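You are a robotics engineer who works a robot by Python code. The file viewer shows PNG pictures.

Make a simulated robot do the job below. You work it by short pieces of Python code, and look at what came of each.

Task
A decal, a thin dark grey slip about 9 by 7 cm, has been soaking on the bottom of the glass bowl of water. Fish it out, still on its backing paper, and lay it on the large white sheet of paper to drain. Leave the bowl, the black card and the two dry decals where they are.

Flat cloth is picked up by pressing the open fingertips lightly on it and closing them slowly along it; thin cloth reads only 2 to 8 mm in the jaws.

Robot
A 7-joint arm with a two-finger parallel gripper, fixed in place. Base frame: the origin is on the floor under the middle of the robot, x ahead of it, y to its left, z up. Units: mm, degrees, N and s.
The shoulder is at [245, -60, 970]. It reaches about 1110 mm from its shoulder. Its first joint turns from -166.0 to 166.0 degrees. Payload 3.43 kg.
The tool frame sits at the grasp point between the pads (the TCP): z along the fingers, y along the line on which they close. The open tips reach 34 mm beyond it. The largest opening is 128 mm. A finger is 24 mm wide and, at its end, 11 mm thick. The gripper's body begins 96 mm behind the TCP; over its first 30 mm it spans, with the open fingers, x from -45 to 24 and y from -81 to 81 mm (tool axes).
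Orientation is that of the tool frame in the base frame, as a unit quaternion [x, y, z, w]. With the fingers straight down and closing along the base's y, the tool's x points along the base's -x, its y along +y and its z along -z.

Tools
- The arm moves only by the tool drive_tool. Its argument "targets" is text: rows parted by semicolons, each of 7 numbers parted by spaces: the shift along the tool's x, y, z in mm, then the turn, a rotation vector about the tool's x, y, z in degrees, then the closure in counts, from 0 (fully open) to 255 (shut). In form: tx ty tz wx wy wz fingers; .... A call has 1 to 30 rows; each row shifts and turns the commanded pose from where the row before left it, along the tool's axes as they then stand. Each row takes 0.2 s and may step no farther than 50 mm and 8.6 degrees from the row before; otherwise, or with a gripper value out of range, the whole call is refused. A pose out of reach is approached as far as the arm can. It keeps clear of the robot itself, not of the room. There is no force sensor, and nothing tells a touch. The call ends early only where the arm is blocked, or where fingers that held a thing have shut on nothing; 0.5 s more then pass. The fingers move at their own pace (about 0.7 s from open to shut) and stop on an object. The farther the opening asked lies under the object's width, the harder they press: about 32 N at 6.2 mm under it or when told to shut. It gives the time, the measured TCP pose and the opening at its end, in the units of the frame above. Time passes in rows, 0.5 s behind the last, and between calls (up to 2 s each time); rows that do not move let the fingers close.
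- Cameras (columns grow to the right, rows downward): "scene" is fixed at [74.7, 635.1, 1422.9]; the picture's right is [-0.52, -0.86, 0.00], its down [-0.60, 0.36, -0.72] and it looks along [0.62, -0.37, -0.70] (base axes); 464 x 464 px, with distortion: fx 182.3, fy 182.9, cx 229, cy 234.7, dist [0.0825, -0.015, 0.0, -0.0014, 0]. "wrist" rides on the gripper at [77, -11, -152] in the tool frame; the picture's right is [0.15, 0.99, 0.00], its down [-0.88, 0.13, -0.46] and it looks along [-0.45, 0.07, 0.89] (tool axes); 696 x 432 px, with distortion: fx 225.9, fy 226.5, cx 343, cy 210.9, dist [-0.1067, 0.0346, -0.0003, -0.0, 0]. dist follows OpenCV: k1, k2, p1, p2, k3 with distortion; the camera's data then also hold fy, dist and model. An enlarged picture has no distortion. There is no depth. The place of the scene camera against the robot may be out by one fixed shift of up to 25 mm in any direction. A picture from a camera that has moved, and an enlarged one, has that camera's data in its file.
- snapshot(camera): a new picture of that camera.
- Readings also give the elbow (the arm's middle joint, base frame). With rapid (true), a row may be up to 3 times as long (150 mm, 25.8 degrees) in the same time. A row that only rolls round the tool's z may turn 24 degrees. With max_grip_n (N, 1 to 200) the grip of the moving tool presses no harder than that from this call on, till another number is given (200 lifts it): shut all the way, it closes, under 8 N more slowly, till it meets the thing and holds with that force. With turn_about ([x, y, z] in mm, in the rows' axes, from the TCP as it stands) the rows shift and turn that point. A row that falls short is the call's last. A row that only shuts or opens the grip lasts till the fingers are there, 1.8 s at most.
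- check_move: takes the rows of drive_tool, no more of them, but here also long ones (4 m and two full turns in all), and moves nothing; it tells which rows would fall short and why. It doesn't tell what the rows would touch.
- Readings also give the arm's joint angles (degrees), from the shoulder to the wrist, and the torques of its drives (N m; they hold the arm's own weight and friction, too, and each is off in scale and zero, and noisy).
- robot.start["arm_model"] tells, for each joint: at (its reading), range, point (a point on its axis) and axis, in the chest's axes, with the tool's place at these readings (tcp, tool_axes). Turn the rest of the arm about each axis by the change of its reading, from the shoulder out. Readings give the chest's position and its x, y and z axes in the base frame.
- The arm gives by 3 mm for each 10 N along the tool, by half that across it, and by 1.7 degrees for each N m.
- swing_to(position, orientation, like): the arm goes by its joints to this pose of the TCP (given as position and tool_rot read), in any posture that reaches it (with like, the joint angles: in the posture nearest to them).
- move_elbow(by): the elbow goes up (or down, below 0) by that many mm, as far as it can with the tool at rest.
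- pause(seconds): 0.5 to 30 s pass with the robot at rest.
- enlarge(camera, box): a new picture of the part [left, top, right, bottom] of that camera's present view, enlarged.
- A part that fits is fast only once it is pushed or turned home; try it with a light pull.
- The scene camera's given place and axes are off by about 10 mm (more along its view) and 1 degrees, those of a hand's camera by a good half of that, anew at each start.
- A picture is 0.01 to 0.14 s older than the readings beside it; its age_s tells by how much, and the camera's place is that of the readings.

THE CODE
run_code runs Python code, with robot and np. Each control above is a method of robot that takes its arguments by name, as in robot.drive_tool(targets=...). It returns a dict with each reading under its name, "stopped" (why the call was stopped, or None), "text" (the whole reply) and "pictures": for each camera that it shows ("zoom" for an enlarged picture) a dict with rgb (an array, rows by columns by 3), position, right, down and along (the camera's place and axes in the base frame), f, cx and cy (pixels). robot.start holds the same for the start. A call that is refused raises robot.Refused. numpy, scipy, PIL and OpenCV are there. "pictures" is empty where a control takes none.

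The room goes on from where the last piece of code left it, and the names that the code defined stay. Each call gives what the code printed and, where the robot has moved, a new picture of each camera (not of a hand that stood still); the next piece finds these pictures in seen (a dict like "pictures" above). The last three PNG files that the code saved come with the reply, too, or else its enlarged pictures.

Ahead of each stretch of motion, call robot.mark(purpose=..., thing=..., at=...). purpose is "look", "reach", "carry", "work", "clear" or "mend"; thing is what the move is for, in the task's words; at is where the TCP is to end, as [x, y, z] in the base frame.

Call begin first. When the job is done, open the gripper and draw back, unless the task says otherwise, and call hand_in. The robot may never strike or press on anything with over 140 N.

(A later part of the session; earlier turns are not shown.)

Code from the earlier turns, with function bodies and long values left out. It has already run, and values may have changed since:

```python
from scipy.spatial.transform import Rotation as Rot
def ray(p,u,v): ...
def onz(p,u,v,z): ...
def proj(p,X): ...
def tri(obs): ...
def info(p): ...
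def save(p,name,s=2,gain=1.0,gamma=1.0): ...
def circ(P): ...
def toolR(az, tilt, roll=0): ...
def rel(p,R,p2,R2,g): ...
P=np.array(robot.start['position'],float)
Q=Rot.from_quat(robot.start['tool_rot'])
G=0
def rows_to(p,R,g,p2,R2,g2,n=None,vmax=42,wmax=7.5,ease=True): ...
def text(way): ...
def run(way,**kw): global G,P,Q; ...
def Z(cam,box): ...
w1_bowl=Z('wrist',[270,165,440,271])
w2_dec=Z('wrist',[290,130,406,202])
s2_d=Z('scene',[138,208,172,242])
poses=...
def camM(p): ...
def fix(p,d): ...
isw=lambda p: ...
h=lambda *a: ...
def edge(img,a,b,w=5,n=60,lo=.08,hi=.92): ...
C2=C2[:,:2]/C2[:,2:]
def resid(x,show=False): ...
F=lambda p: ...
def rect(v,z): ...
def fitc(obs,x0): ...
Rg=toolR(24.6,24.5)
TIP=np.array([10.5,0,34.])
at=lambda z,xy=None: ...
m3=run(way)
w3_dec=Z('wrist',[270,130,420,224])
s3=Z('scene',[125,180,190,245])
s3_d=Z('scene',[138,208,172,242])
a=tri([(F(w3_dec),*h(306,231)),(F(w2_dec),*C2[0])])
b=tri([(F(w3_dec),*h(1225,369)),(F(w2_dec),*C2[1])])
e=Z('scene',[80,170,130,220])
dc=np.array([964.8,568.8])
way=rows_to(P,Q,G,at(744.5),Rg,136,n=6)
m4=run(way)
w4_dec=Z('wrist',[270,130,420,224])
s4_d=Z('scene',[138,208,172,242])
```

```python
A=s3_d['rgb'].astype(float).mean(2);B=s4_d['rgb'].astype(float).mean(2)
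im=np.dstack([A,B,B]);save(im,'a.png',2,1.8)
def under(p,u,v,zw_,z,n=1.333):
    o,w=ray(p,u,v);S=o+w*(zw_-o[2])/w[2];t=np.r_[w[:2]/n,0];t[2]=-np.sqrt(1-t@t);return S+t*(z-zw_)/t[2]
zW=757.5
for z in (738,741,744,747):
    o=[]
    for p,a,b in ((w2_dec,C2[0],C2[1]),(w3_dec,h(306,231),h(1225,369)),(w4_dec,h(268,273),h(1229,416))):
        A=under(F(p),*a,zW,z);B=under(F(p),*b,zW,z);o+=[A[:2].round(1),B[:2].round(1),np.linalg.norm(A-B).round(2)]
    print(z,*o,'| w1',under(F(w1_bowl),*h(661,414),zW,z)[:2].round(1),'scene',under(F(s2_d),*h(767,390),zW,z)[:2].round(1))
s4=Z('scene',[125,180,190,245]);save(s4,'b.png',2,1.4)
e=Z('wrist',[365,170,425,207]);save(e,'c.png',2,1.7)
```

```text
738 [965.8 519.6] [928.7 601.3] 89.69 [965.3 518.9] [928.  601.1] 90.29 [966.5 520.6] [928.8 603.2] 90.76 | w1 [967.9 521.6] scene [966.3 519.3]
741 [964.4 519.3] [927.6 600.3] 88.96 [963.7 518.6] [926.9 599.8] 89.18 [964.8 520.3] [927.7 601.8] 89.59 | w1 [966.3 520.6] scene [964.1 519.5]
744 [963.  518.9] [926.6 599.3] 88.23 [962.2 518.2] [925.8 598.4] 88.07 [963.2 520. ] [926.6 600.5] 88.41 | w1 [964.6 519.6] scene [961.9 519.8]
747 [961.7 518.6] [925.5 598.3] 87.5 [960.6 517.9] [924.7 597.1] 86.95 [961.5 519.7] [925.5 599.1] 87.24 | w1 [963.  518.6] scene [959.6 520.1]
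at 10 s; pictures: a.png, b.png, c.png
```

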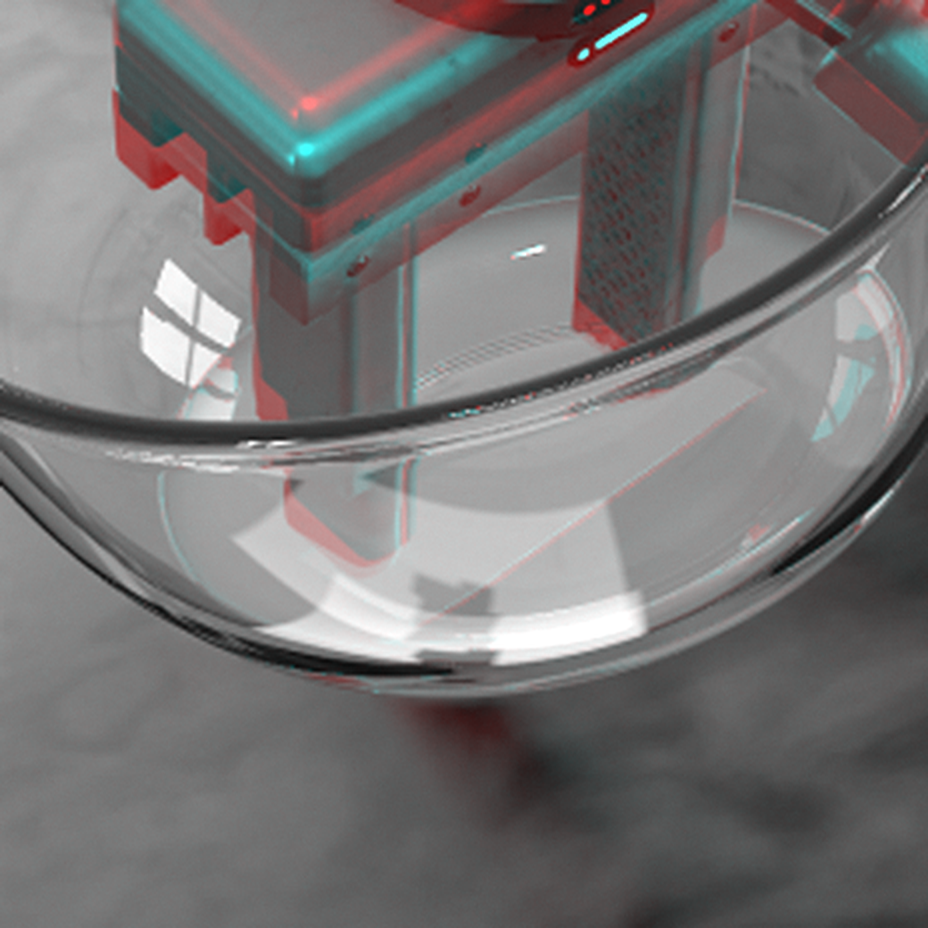

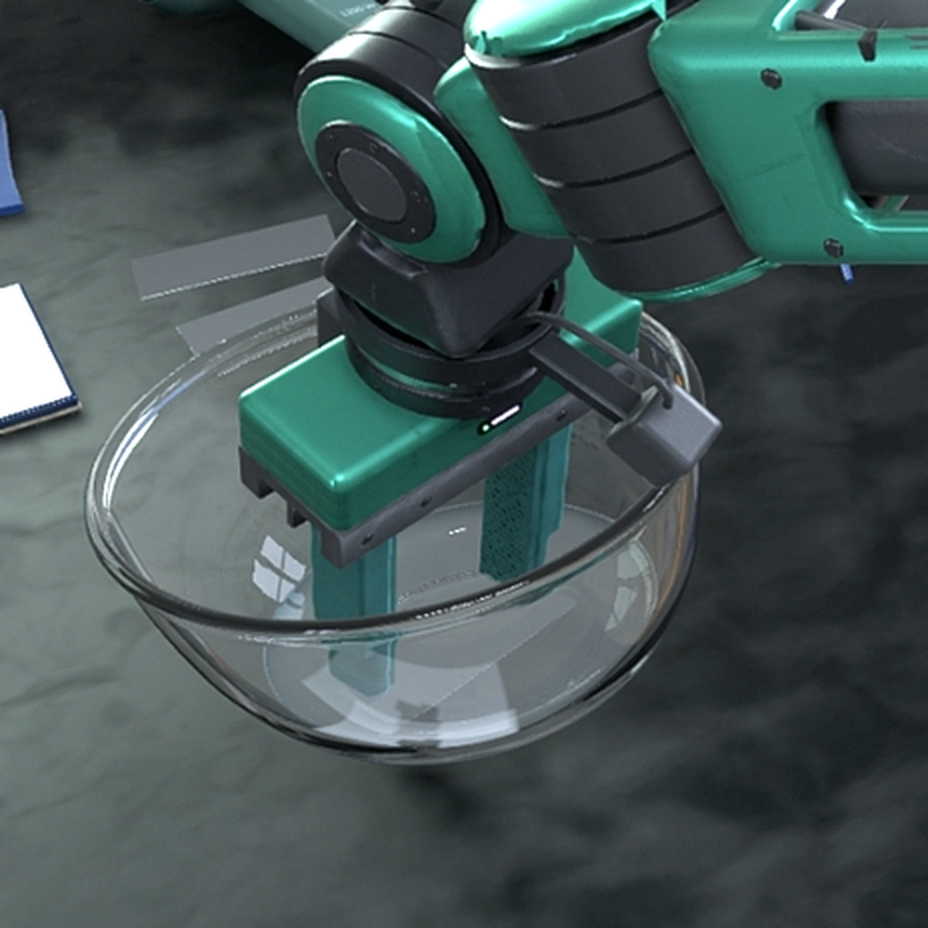

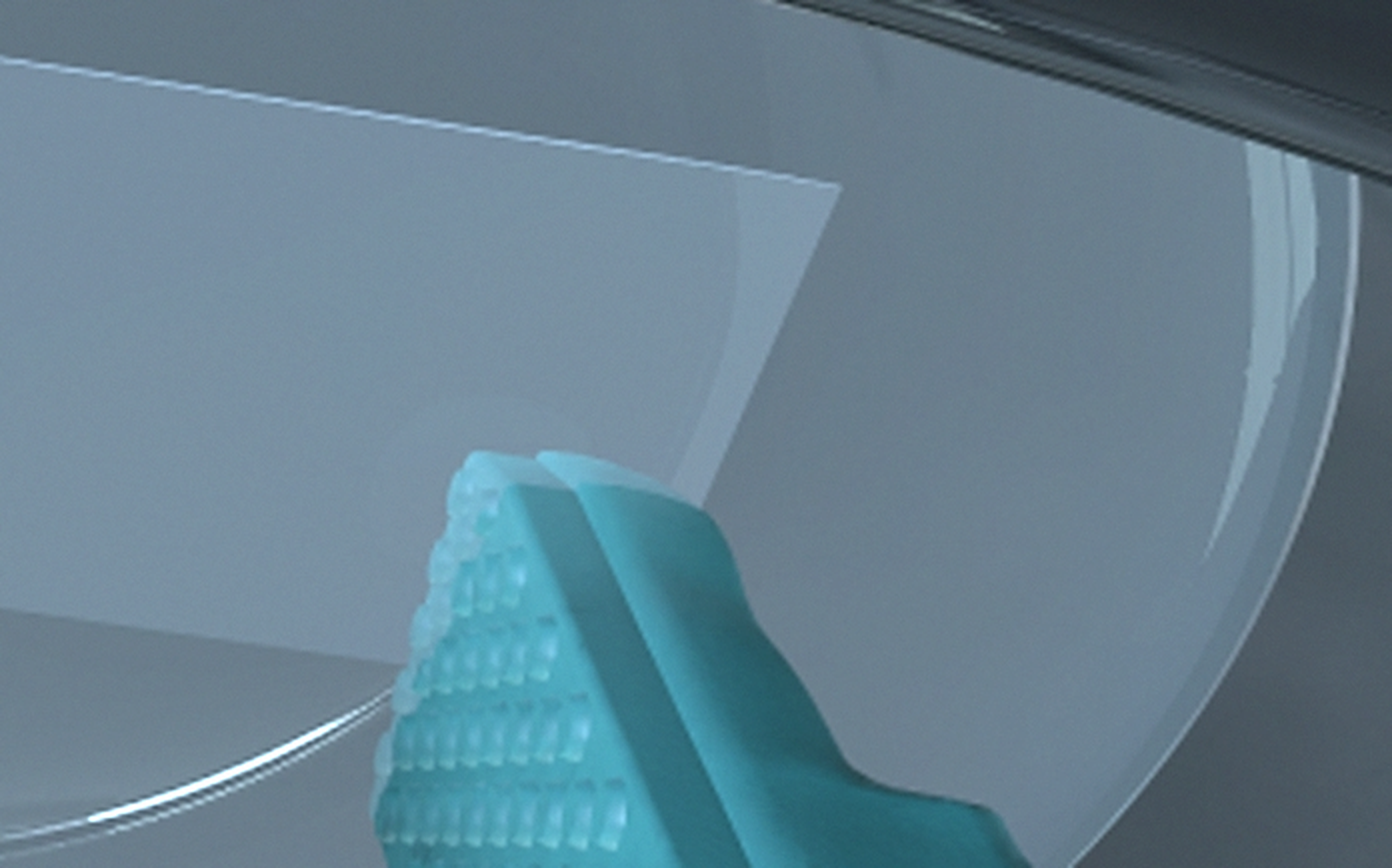

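```python
robot.mark(purpose='work',thing='decal: pinch it off the bottom of the bowl',at=[float(x) for x in P.round()])
way=[(P,Q,g) for g in np.linspace(136,255,13)[1:]]+[(P,Q,255)]
m5=run(way,max_grip_n=20)
w5_dec=Z('wrist',[270,130,420,224]);s5_d=Z('scene',[138,208,172,242])
save(w5_dec,'a.png',2,1.5);save(s5_d,'c.png',2,1.6)
```

```text
clock: 14.8
position: [958.4, 566.5, 782.2]
tool_rot: [-0.21, 0.954, 0.046, 0.209]
gripper_width: 1.7
joint angles: [-45.6, 69.2, -2.1, 36.8, 10.9, 49.7, 10.6]
joint torques: [-0.1, -37.66, -0.63, -9.55, 0.1, -0.12, 0.16]
elbow: [552.9, 253.8, 1093.2]
joints allow a turn about the tool's z of: [180.0, -220.0]
chest position: [258.2, -0.7, 966.5]
chest axes: [[0.9999, -0.0001, -0.0136], [0.0001, 1.0, 0.0], [0.0136, 0.0, 0.9999]]
cmd [960.7 566.9 779.8] err [-2.3 -0.4  2.4] rot err [-0.09 -0.21 -0.21]
at 15 s; pictures: scene, wrist, a.png, c.png
```

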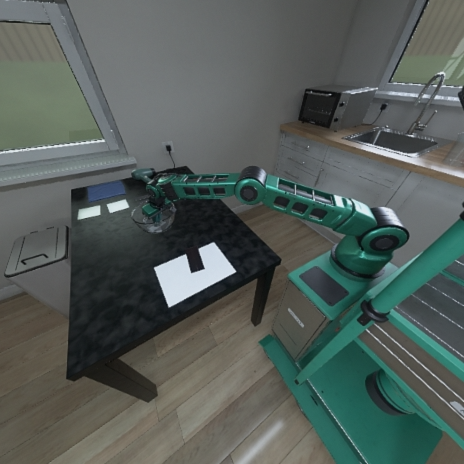

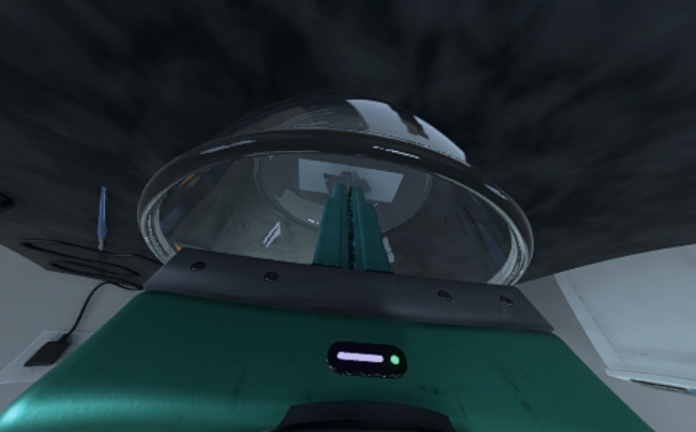

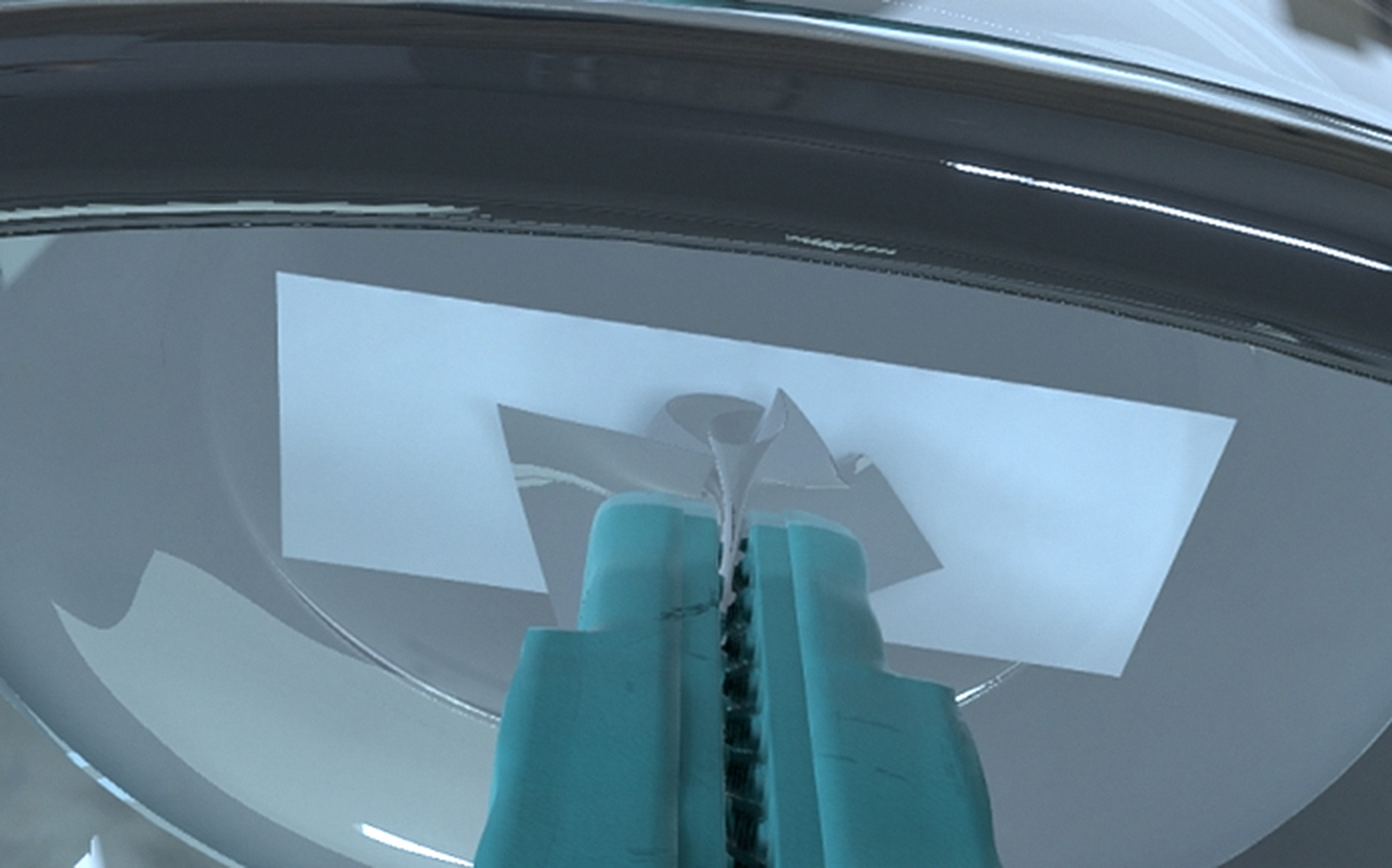

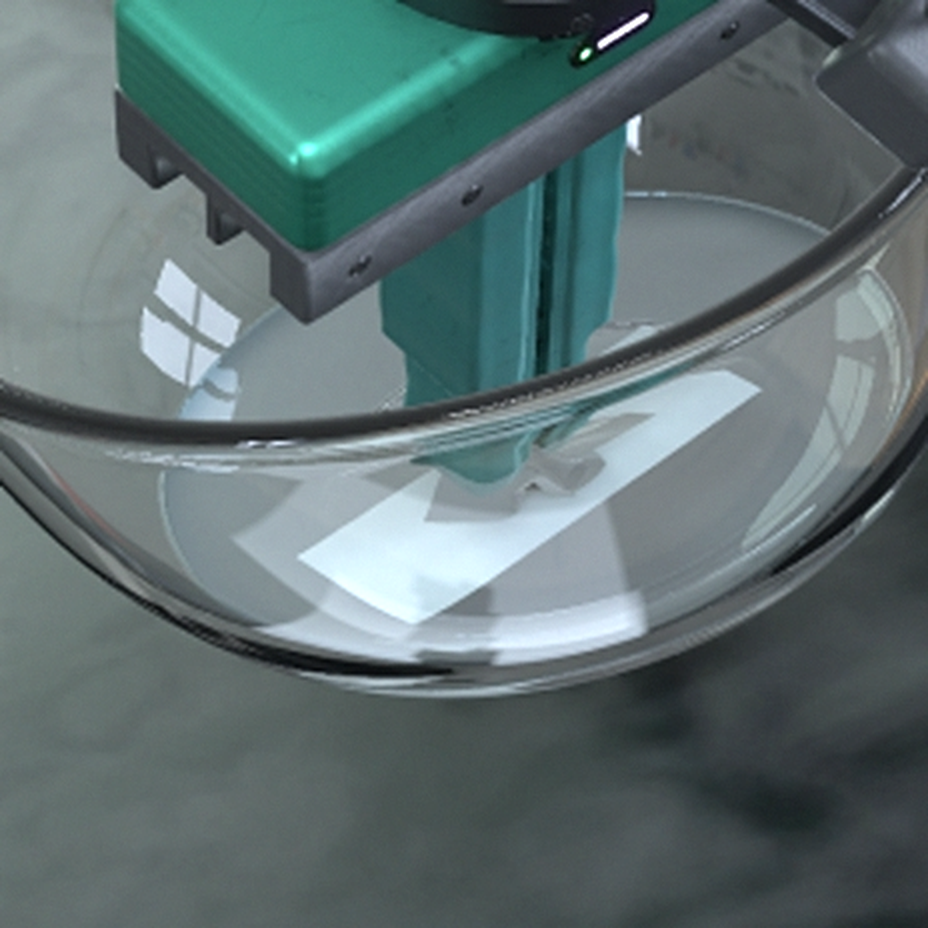

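```python
e=Z('wrist',[310,158,390,208]);save(e,'a.png',2,1.6)
e2=Z('scene',[146,216,168,238]);save(e2,'b.png',2,1.5)
for z in (744,746):
    D=np.array([under(F(w5_dec),*h(*a),758,z) for a in [(276,271),(1237,420),(1120,677),(283,556)]])
    print(D.round(1),D.mean(0).round(1),[round(np.linalg.norm(D[i]-D[i-1]),1) for i in range(4)])
print(under(F(w5_dec),*h(733,507),758,747))
```

```text
[[963.6 518.9 744. ]
 [927.7 599.6 744. ]
 [960.5 614.5 744. ]
 [996.4 533.9 744. ]] [962.1 566.7 744. ] [np.float64(36.1), np.float64(88.3), np.float64(36.0), np.float64(88.2)]
[[962.5 518.7 746. ]
 [927.  598.6 746. ]
 [959.6 613.5 746. ]
 [995.1 533.6 746. ]] [961.  566.1 746. ] [np.float64(35.9), np.float64(87.5), np.float64(35.8), np.float64(87.5)]
[962.36280134 566.90514297 747.        ]
at 15 s; pictures: a.png, b.png
```

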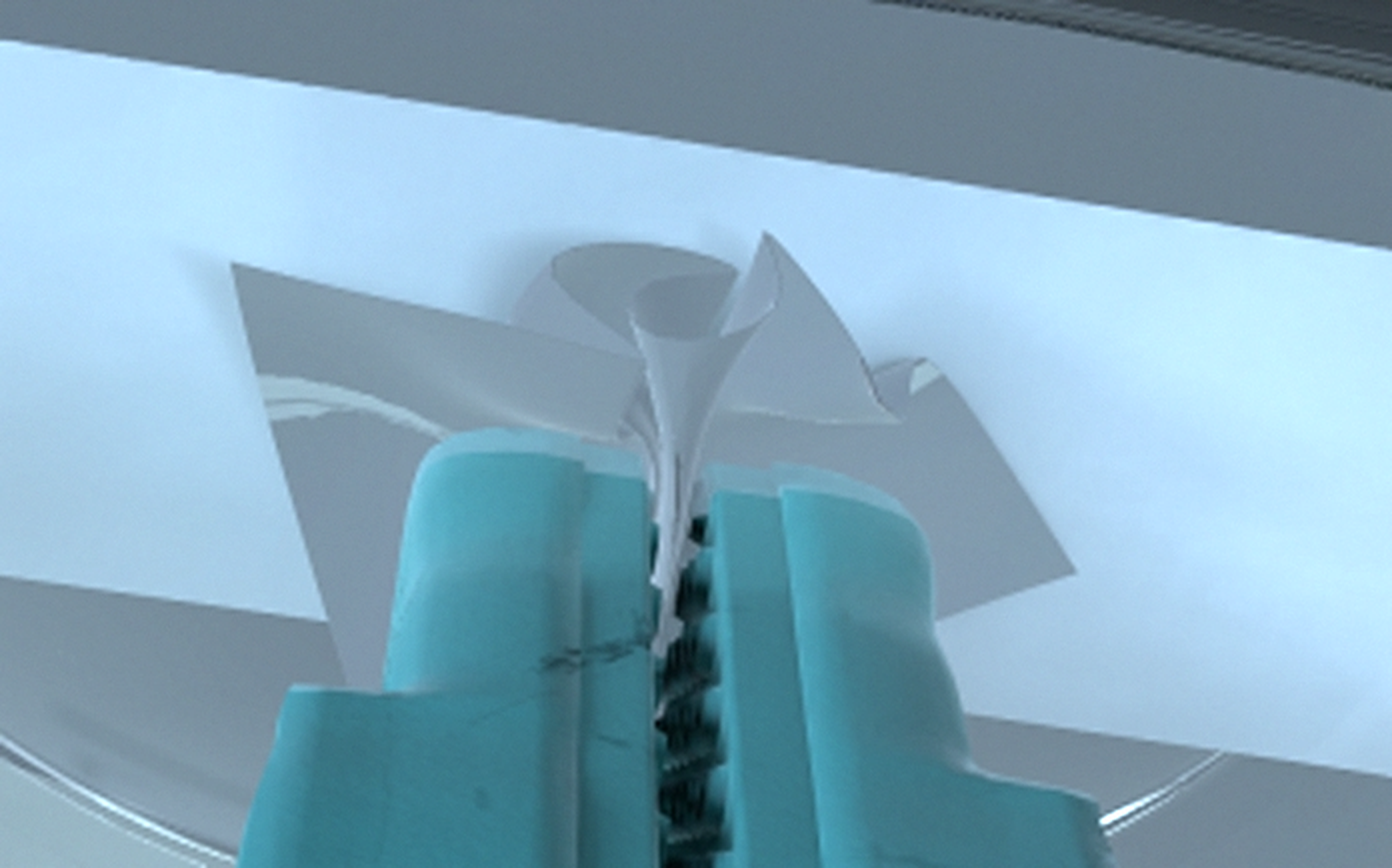

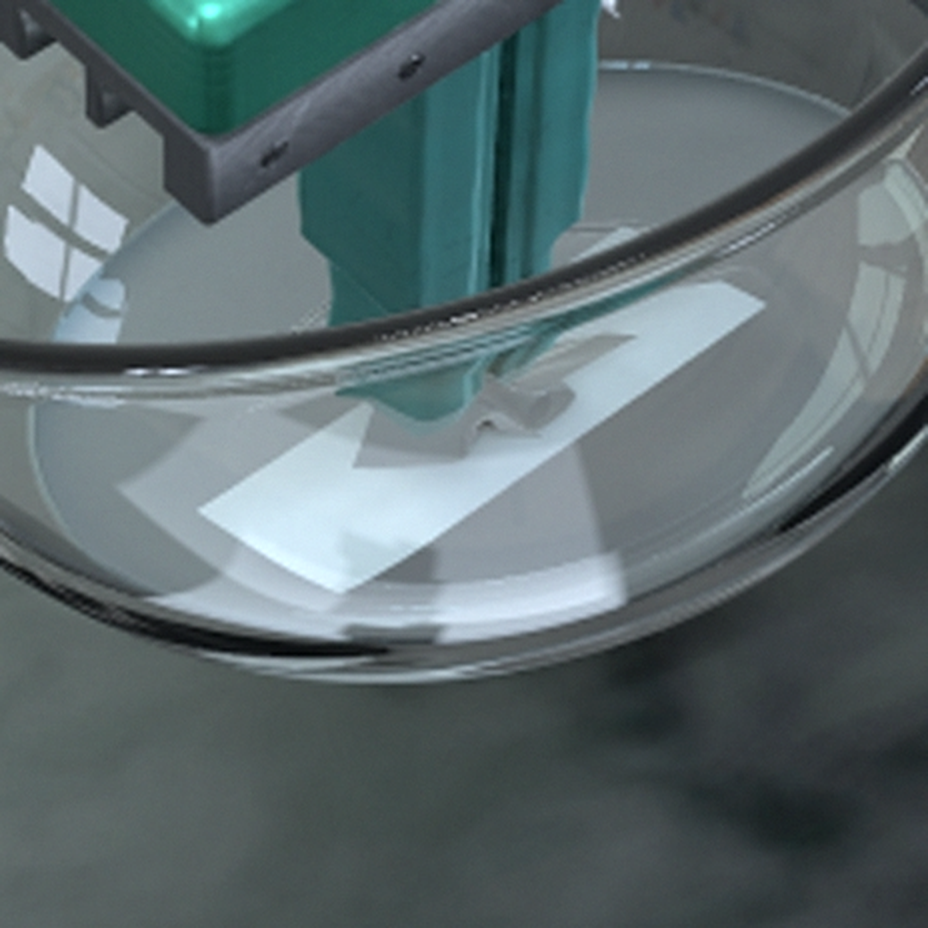

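```python
cnt=lambda w:255-w*255/128.
robot.mark(purpose='mend',thing='decal: spread it back on its backing paper',at=[float(x) for x in P.round()])
way=[(P,Q,g) for g in np.linspace(252,cnt(48),11)[1:]]+[(P,Q,cnt(48))]
m6=run(way)
def look(gain=1.4):
    a=Z('wrist',[270,130,420,224]);b=Z('scene',[140,210,172,242]);save(a,'a.png',2,gain);save(b,'b.png',2,gain);return a,b
w6,s6=look()
```

```text
clock: 17.7
position: [958.3, 566.8, 782.2]
tool_rot: [-0.21, 0.954, 0.045, 0.208]
gripper_width: 48.4
joint angles: [-45.7, 69.3, -2.1, 36.5, 10.9, 49.9, 10.6]
joint torques: [-0.74, -38.16, -0.52, -9.56, -0.03, -0.16, 0.24]
elbow: [554.1, 257.2, 1092.1]
joints allow a turn about the tool's z of: [180.0, -220.0]
chest position: [258.2, -0.7, 966.5]
chest axes: [[0.9999, -0.0001, -0.0136], [0.0001, 1.0, 0.0001], [0.0136, -0.0001, 0.9999]]
cmd [960.7 566.9 779.8] err [-2.4 -0.1  2.4] rot err [-0.01 -0.08 -0.23]
at 18 s; pictures: scene, wrist, a.png, b.png
```

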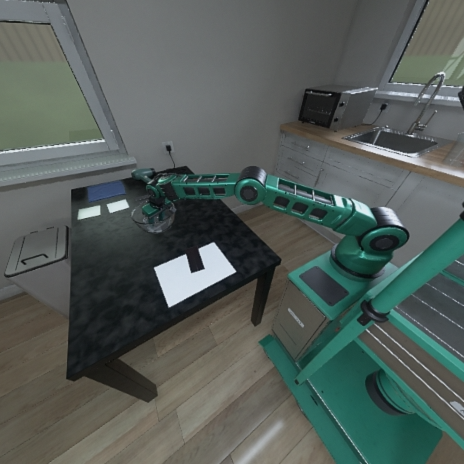

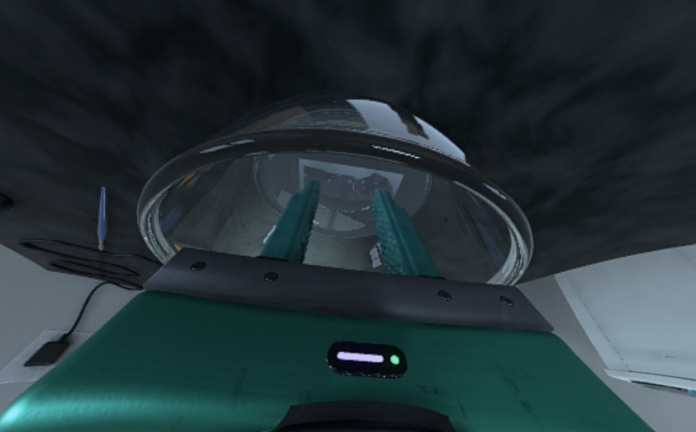

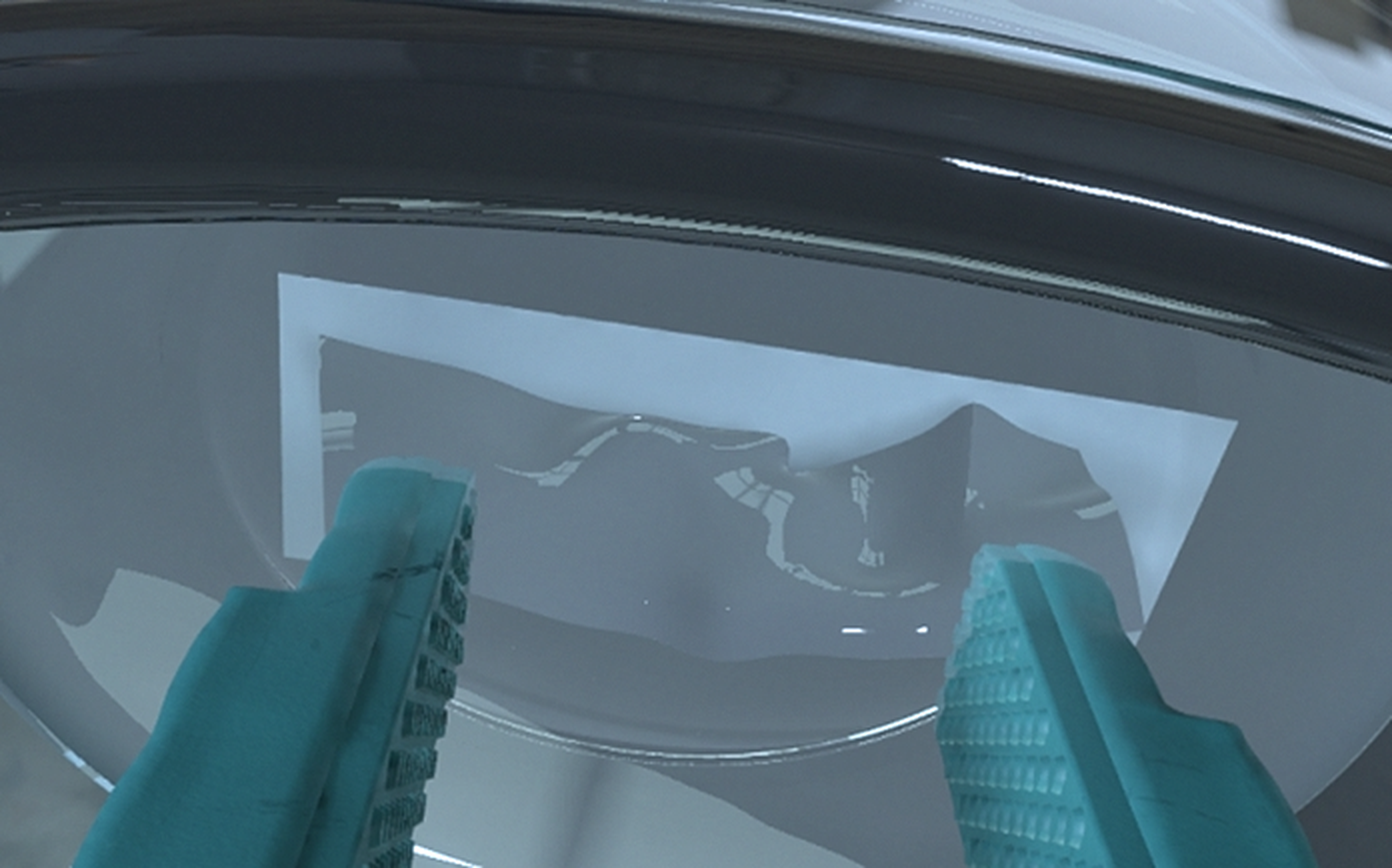

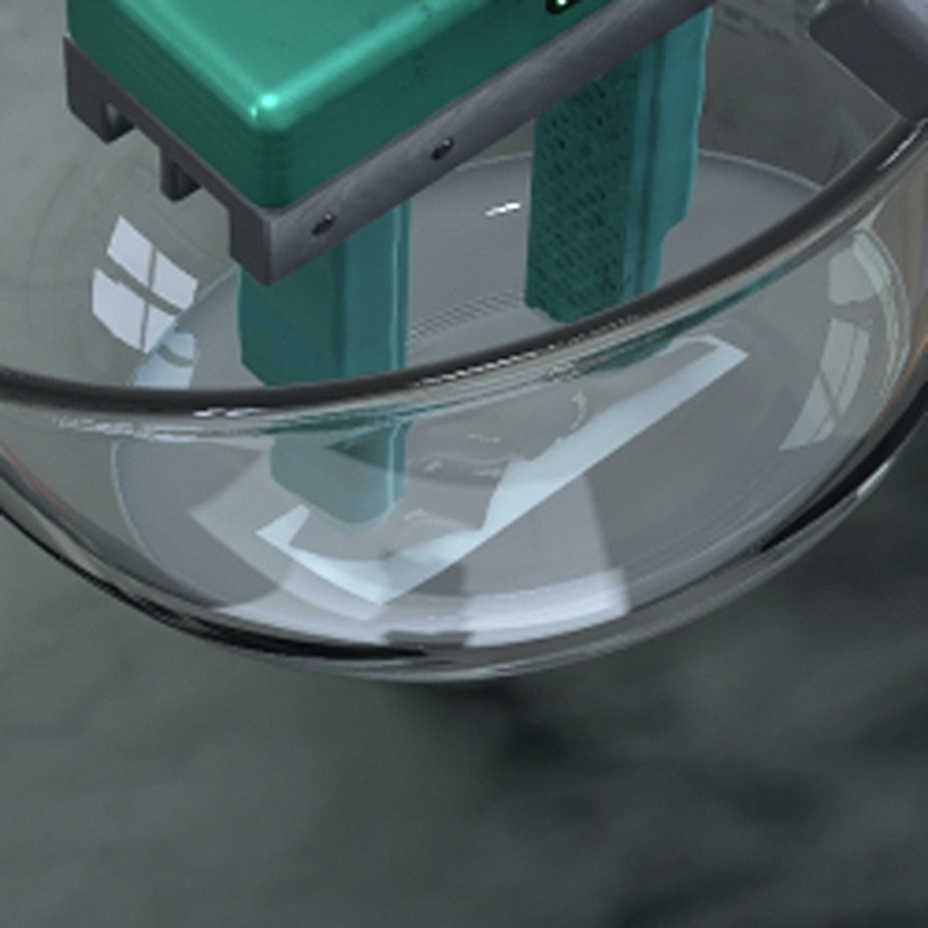

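```python
w6,s6=look()
ux=np.array([np.cos(np.radians(24.6)),np.sin(np.radians(24.6)),0]);uy=np.array([-ux[1],ux[0],0])
O=np.array([962.3,566.8,745])
def loc(p,pts,z=745,wet=True):
    X=np.array([under(F(p),*h(*a),758,z) if wet else onz(F(p),*h(*a),z) for a in pts])-O
    return np.c_[X@ux,X@uy].round(1)
print('backing',loc(w6,[(278,273),(1238,421),(284,556)]))
print('film',loc(w6,[(322,336),(322,450),(325,525),(1080,450),(1115,500),(1135,560),(1143,625)]))
print('tips',loc(w6,[(472,468),(433,461),(395,457),(983,545),(1020,544),(1060,550)],746))
print('ring',circ(loc(w6,[(213,440),(245,520),(290,585),(455,700),(560,743),(700,760),(830,745),(935,708)],741)))
ww=Z('wrist',[230,110,460,253]);save(ww,'c.png',2,1.8)
```

```text
backing [[-19.1 -43.5]
 [-18.3  44.3]
 [ 16.7 -43.6]]
film [[-12.7 -39.6]
 [  1.4 -39.7]
 [ 11.5 -39.4]
 [-12.2  31.3]
 [ -6.7  36.3]
 [  0.7  40.5]
 [  9.4  44.1]]
tips [[  0.4 -25.1]
 [  0.2 -28.9]
 [  0.4 -32.5]
 [  1.   25.3]
 [  0.2  28.8]
 [  0.2  32.8]]
ring (array([-1.4, -6. ]), np.float64(45.1), np.float64(0.34))
at 18 s; pictures: a.png, b.png, c.png
```

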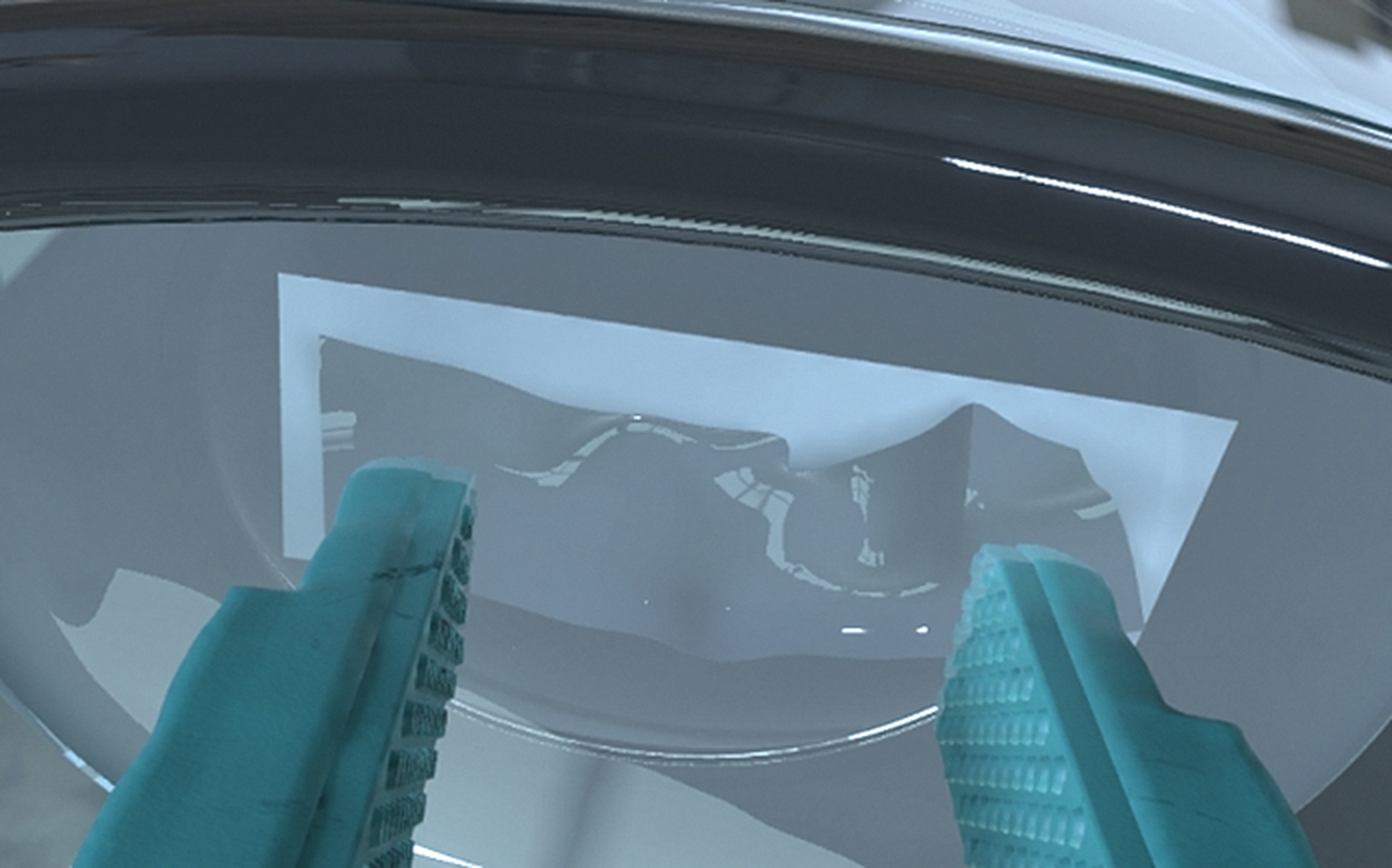

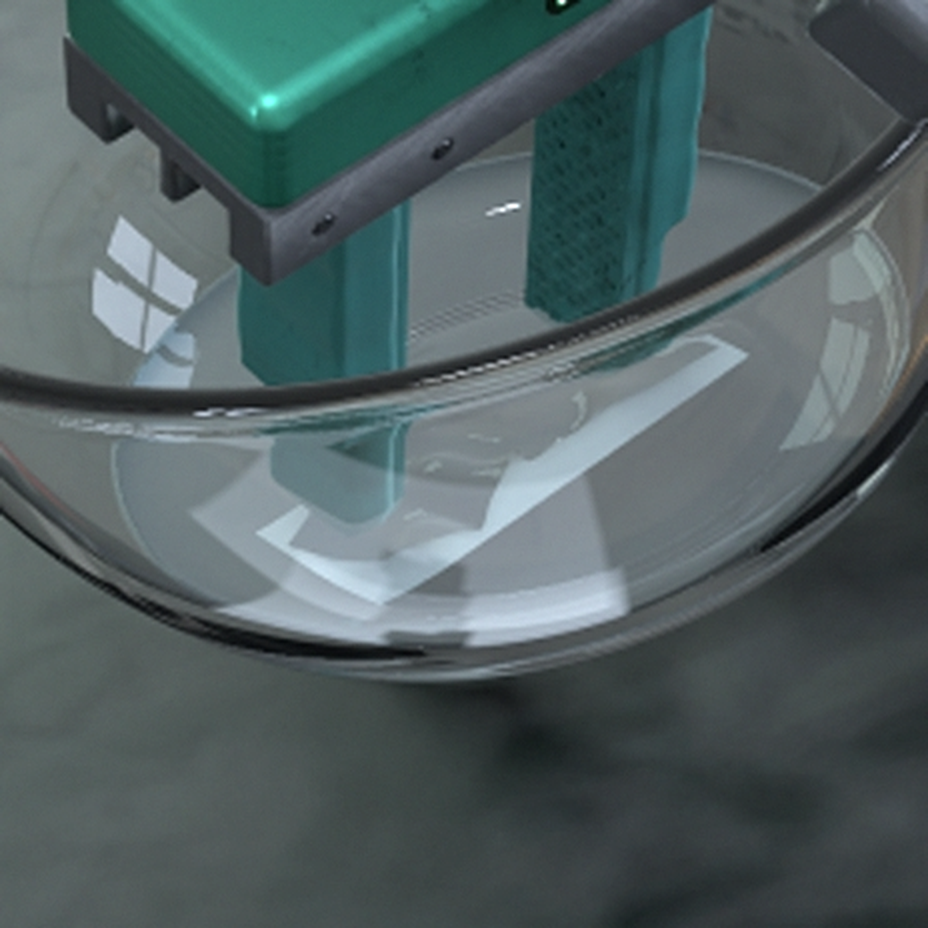

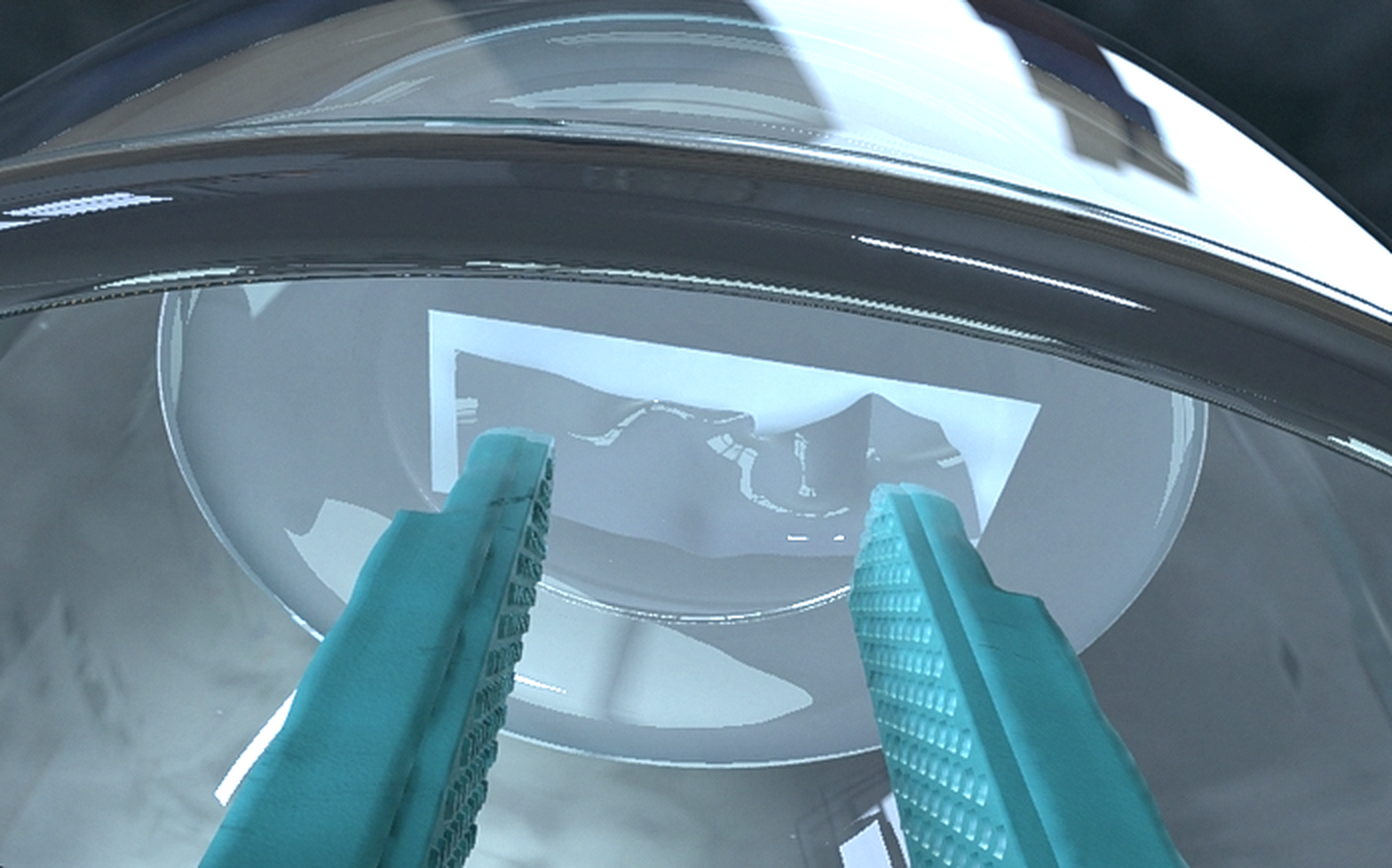

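```python
T=P-6.2*uy-1.5*ux
robot.mark(purpose='mend',thing='decal: slide it to the middle of the bowl',at=[float(x) for x in T.round()])
m7=run(rows_to(P,Q,G,T,Q,G,n=4))
w7,s7=look()
```

```text
clock: 18.8
position: [960.9, 560.3, 783.4]
tool_rot: [-0.21, 0.954, 0.046, 0.209]
gripper_width: 48.5
joint angles: [-45.2, 68.5, -1.8, 38.2, 10.7, 48.9, 10.4]
joint torques: [1.57, -35.73, -0.82, -8.56, 0.34, 0.21, 0.17]
elbow: [555.2, 250.8, 1094.1]
joints allow a turn about the tool's z of: [190.0, -230.0]
chest position: [258.1, -0.7, 966.5]
chest axes: [[0.9999, -0.0001, -0.0135], [0.0001, 1.0, 0.0], [0.0135, 0.0, 0.9999]]
cmd [961.9 560.6 779.8] err [-1.  -0.3  3.6] rot err [-0.09 -0.21 -0.21]
at 19 s; pictures: scene, wrist, a.png, b.png
```

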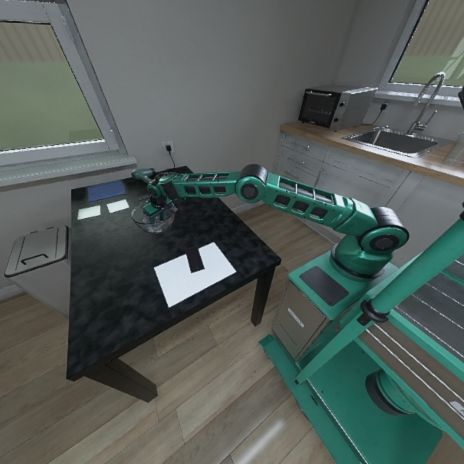

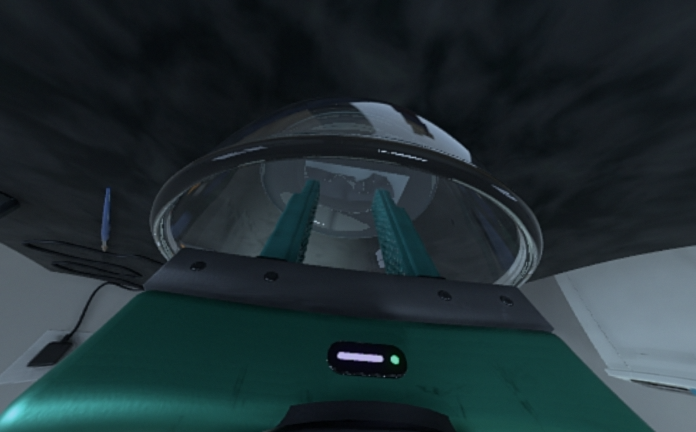

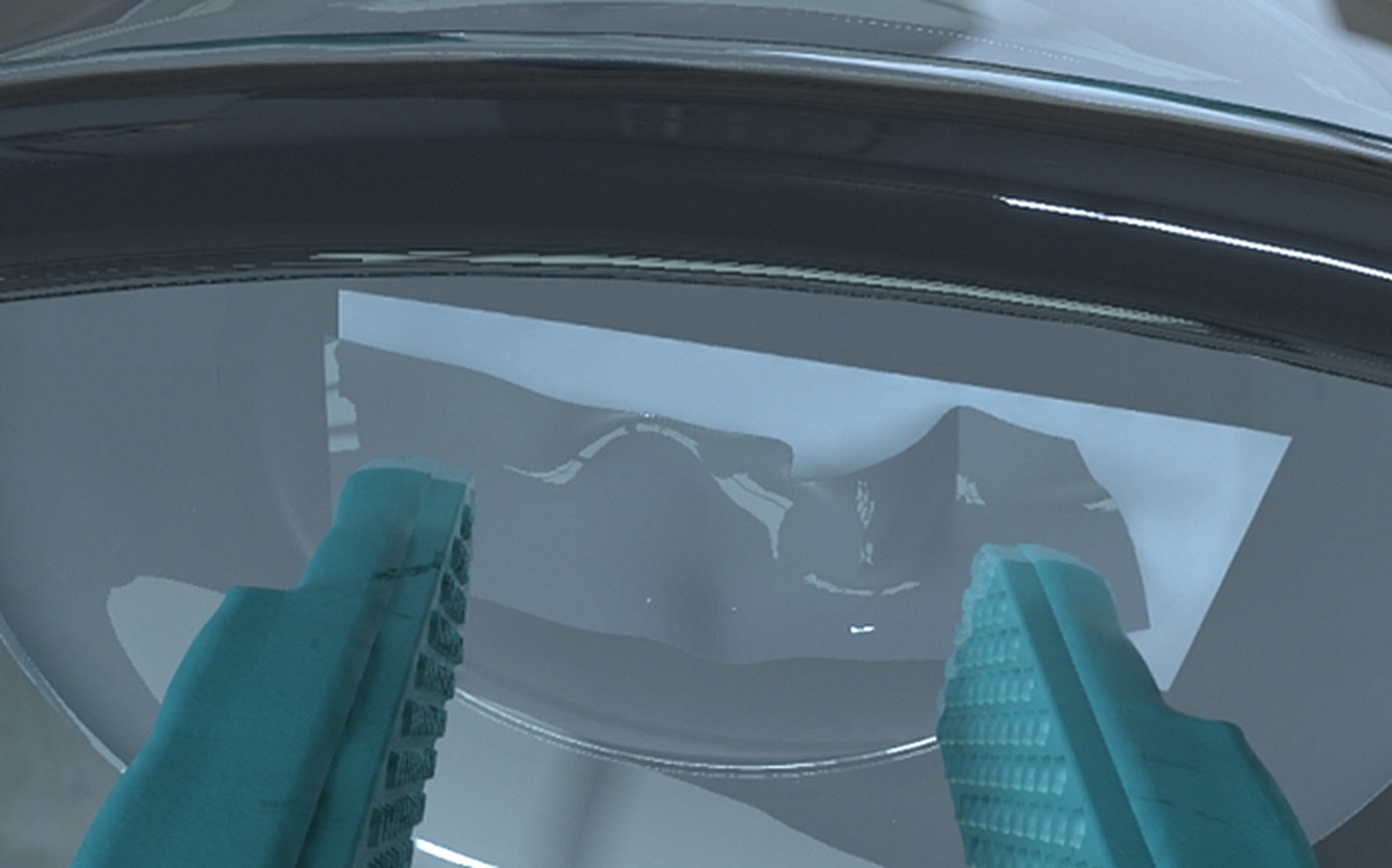

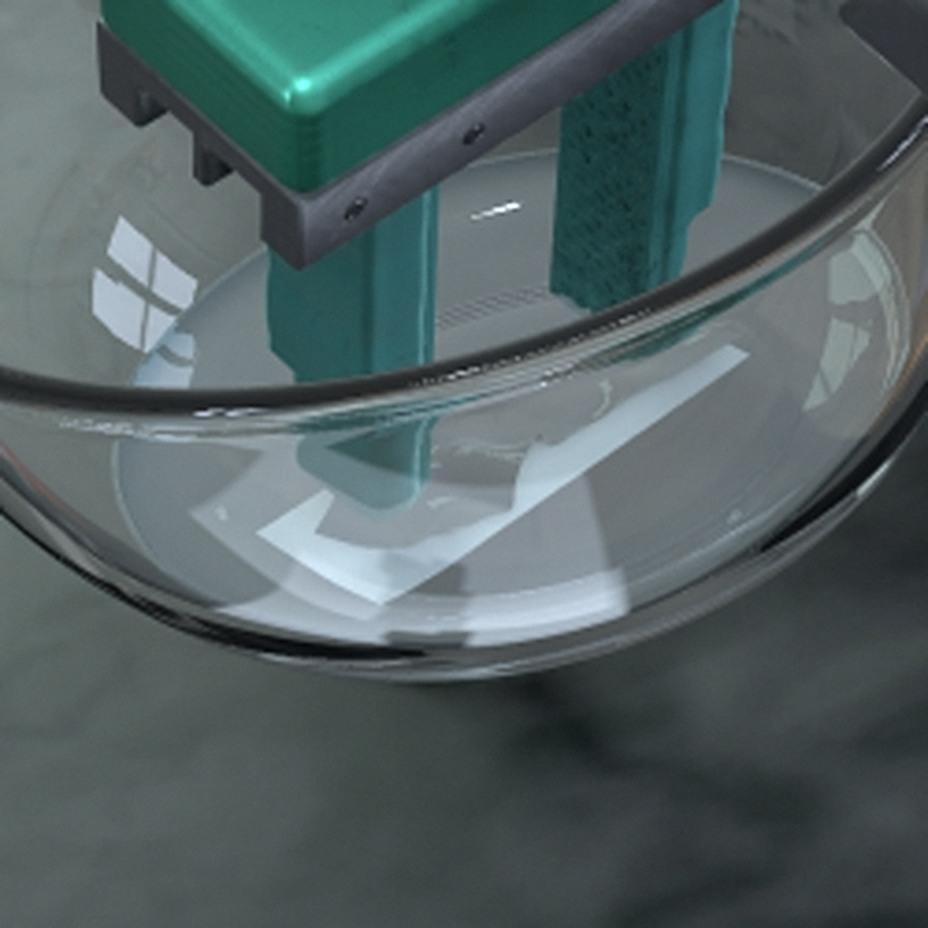

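```python
Pc=P.copy()
T1=P+[0,0,8];T2=P+[0,0,11]+9.6*uy
robot.mark(purpose='mend',thing='backing paper of the decal: grip anew',at=[float(x) for x in T2.round()])
way=rows_to(P,Q,G,T1,Q,G,n=3)+rows_to(T1,Q,G,T2,Q,cnt(67.2),n=3)+[(T2,Q,cnt(67.2))]
m8=run(way)
w8,s8=look()
```

```text
clock: 20.3
position: [956.2, 567.9, 791.0]
tool_rot: [-0.21, 0.955, 0.043, 0.205]
gripper_width: 67.6
joint angles: [-46.0, 69.1, -2.3, 35.7, 11.0, 51.4, 10.6]
joint torques: [-0.29, -42.53, -0.96, -11.54, 0.22, -0.72, 0.27]
elbow: [553.1, 256.3, 1091.7]
joints allow a turn about the tool's z of: [180.0, -220.0]
chest position: [258.4, -0.6, 966.4]
chest axes: [[0.9999, 0.0, -0.0138], [0.0, 1.0, 0.0], [0.0138, 0.0, 0.9999]]
cmd [957.9 569.4 790.8] err [-1.7 -1.5  0.2] rot err [ 0.14  0.32 -0.23]
at 20 s; pictures: scene, wrist, a.png, b.png
```

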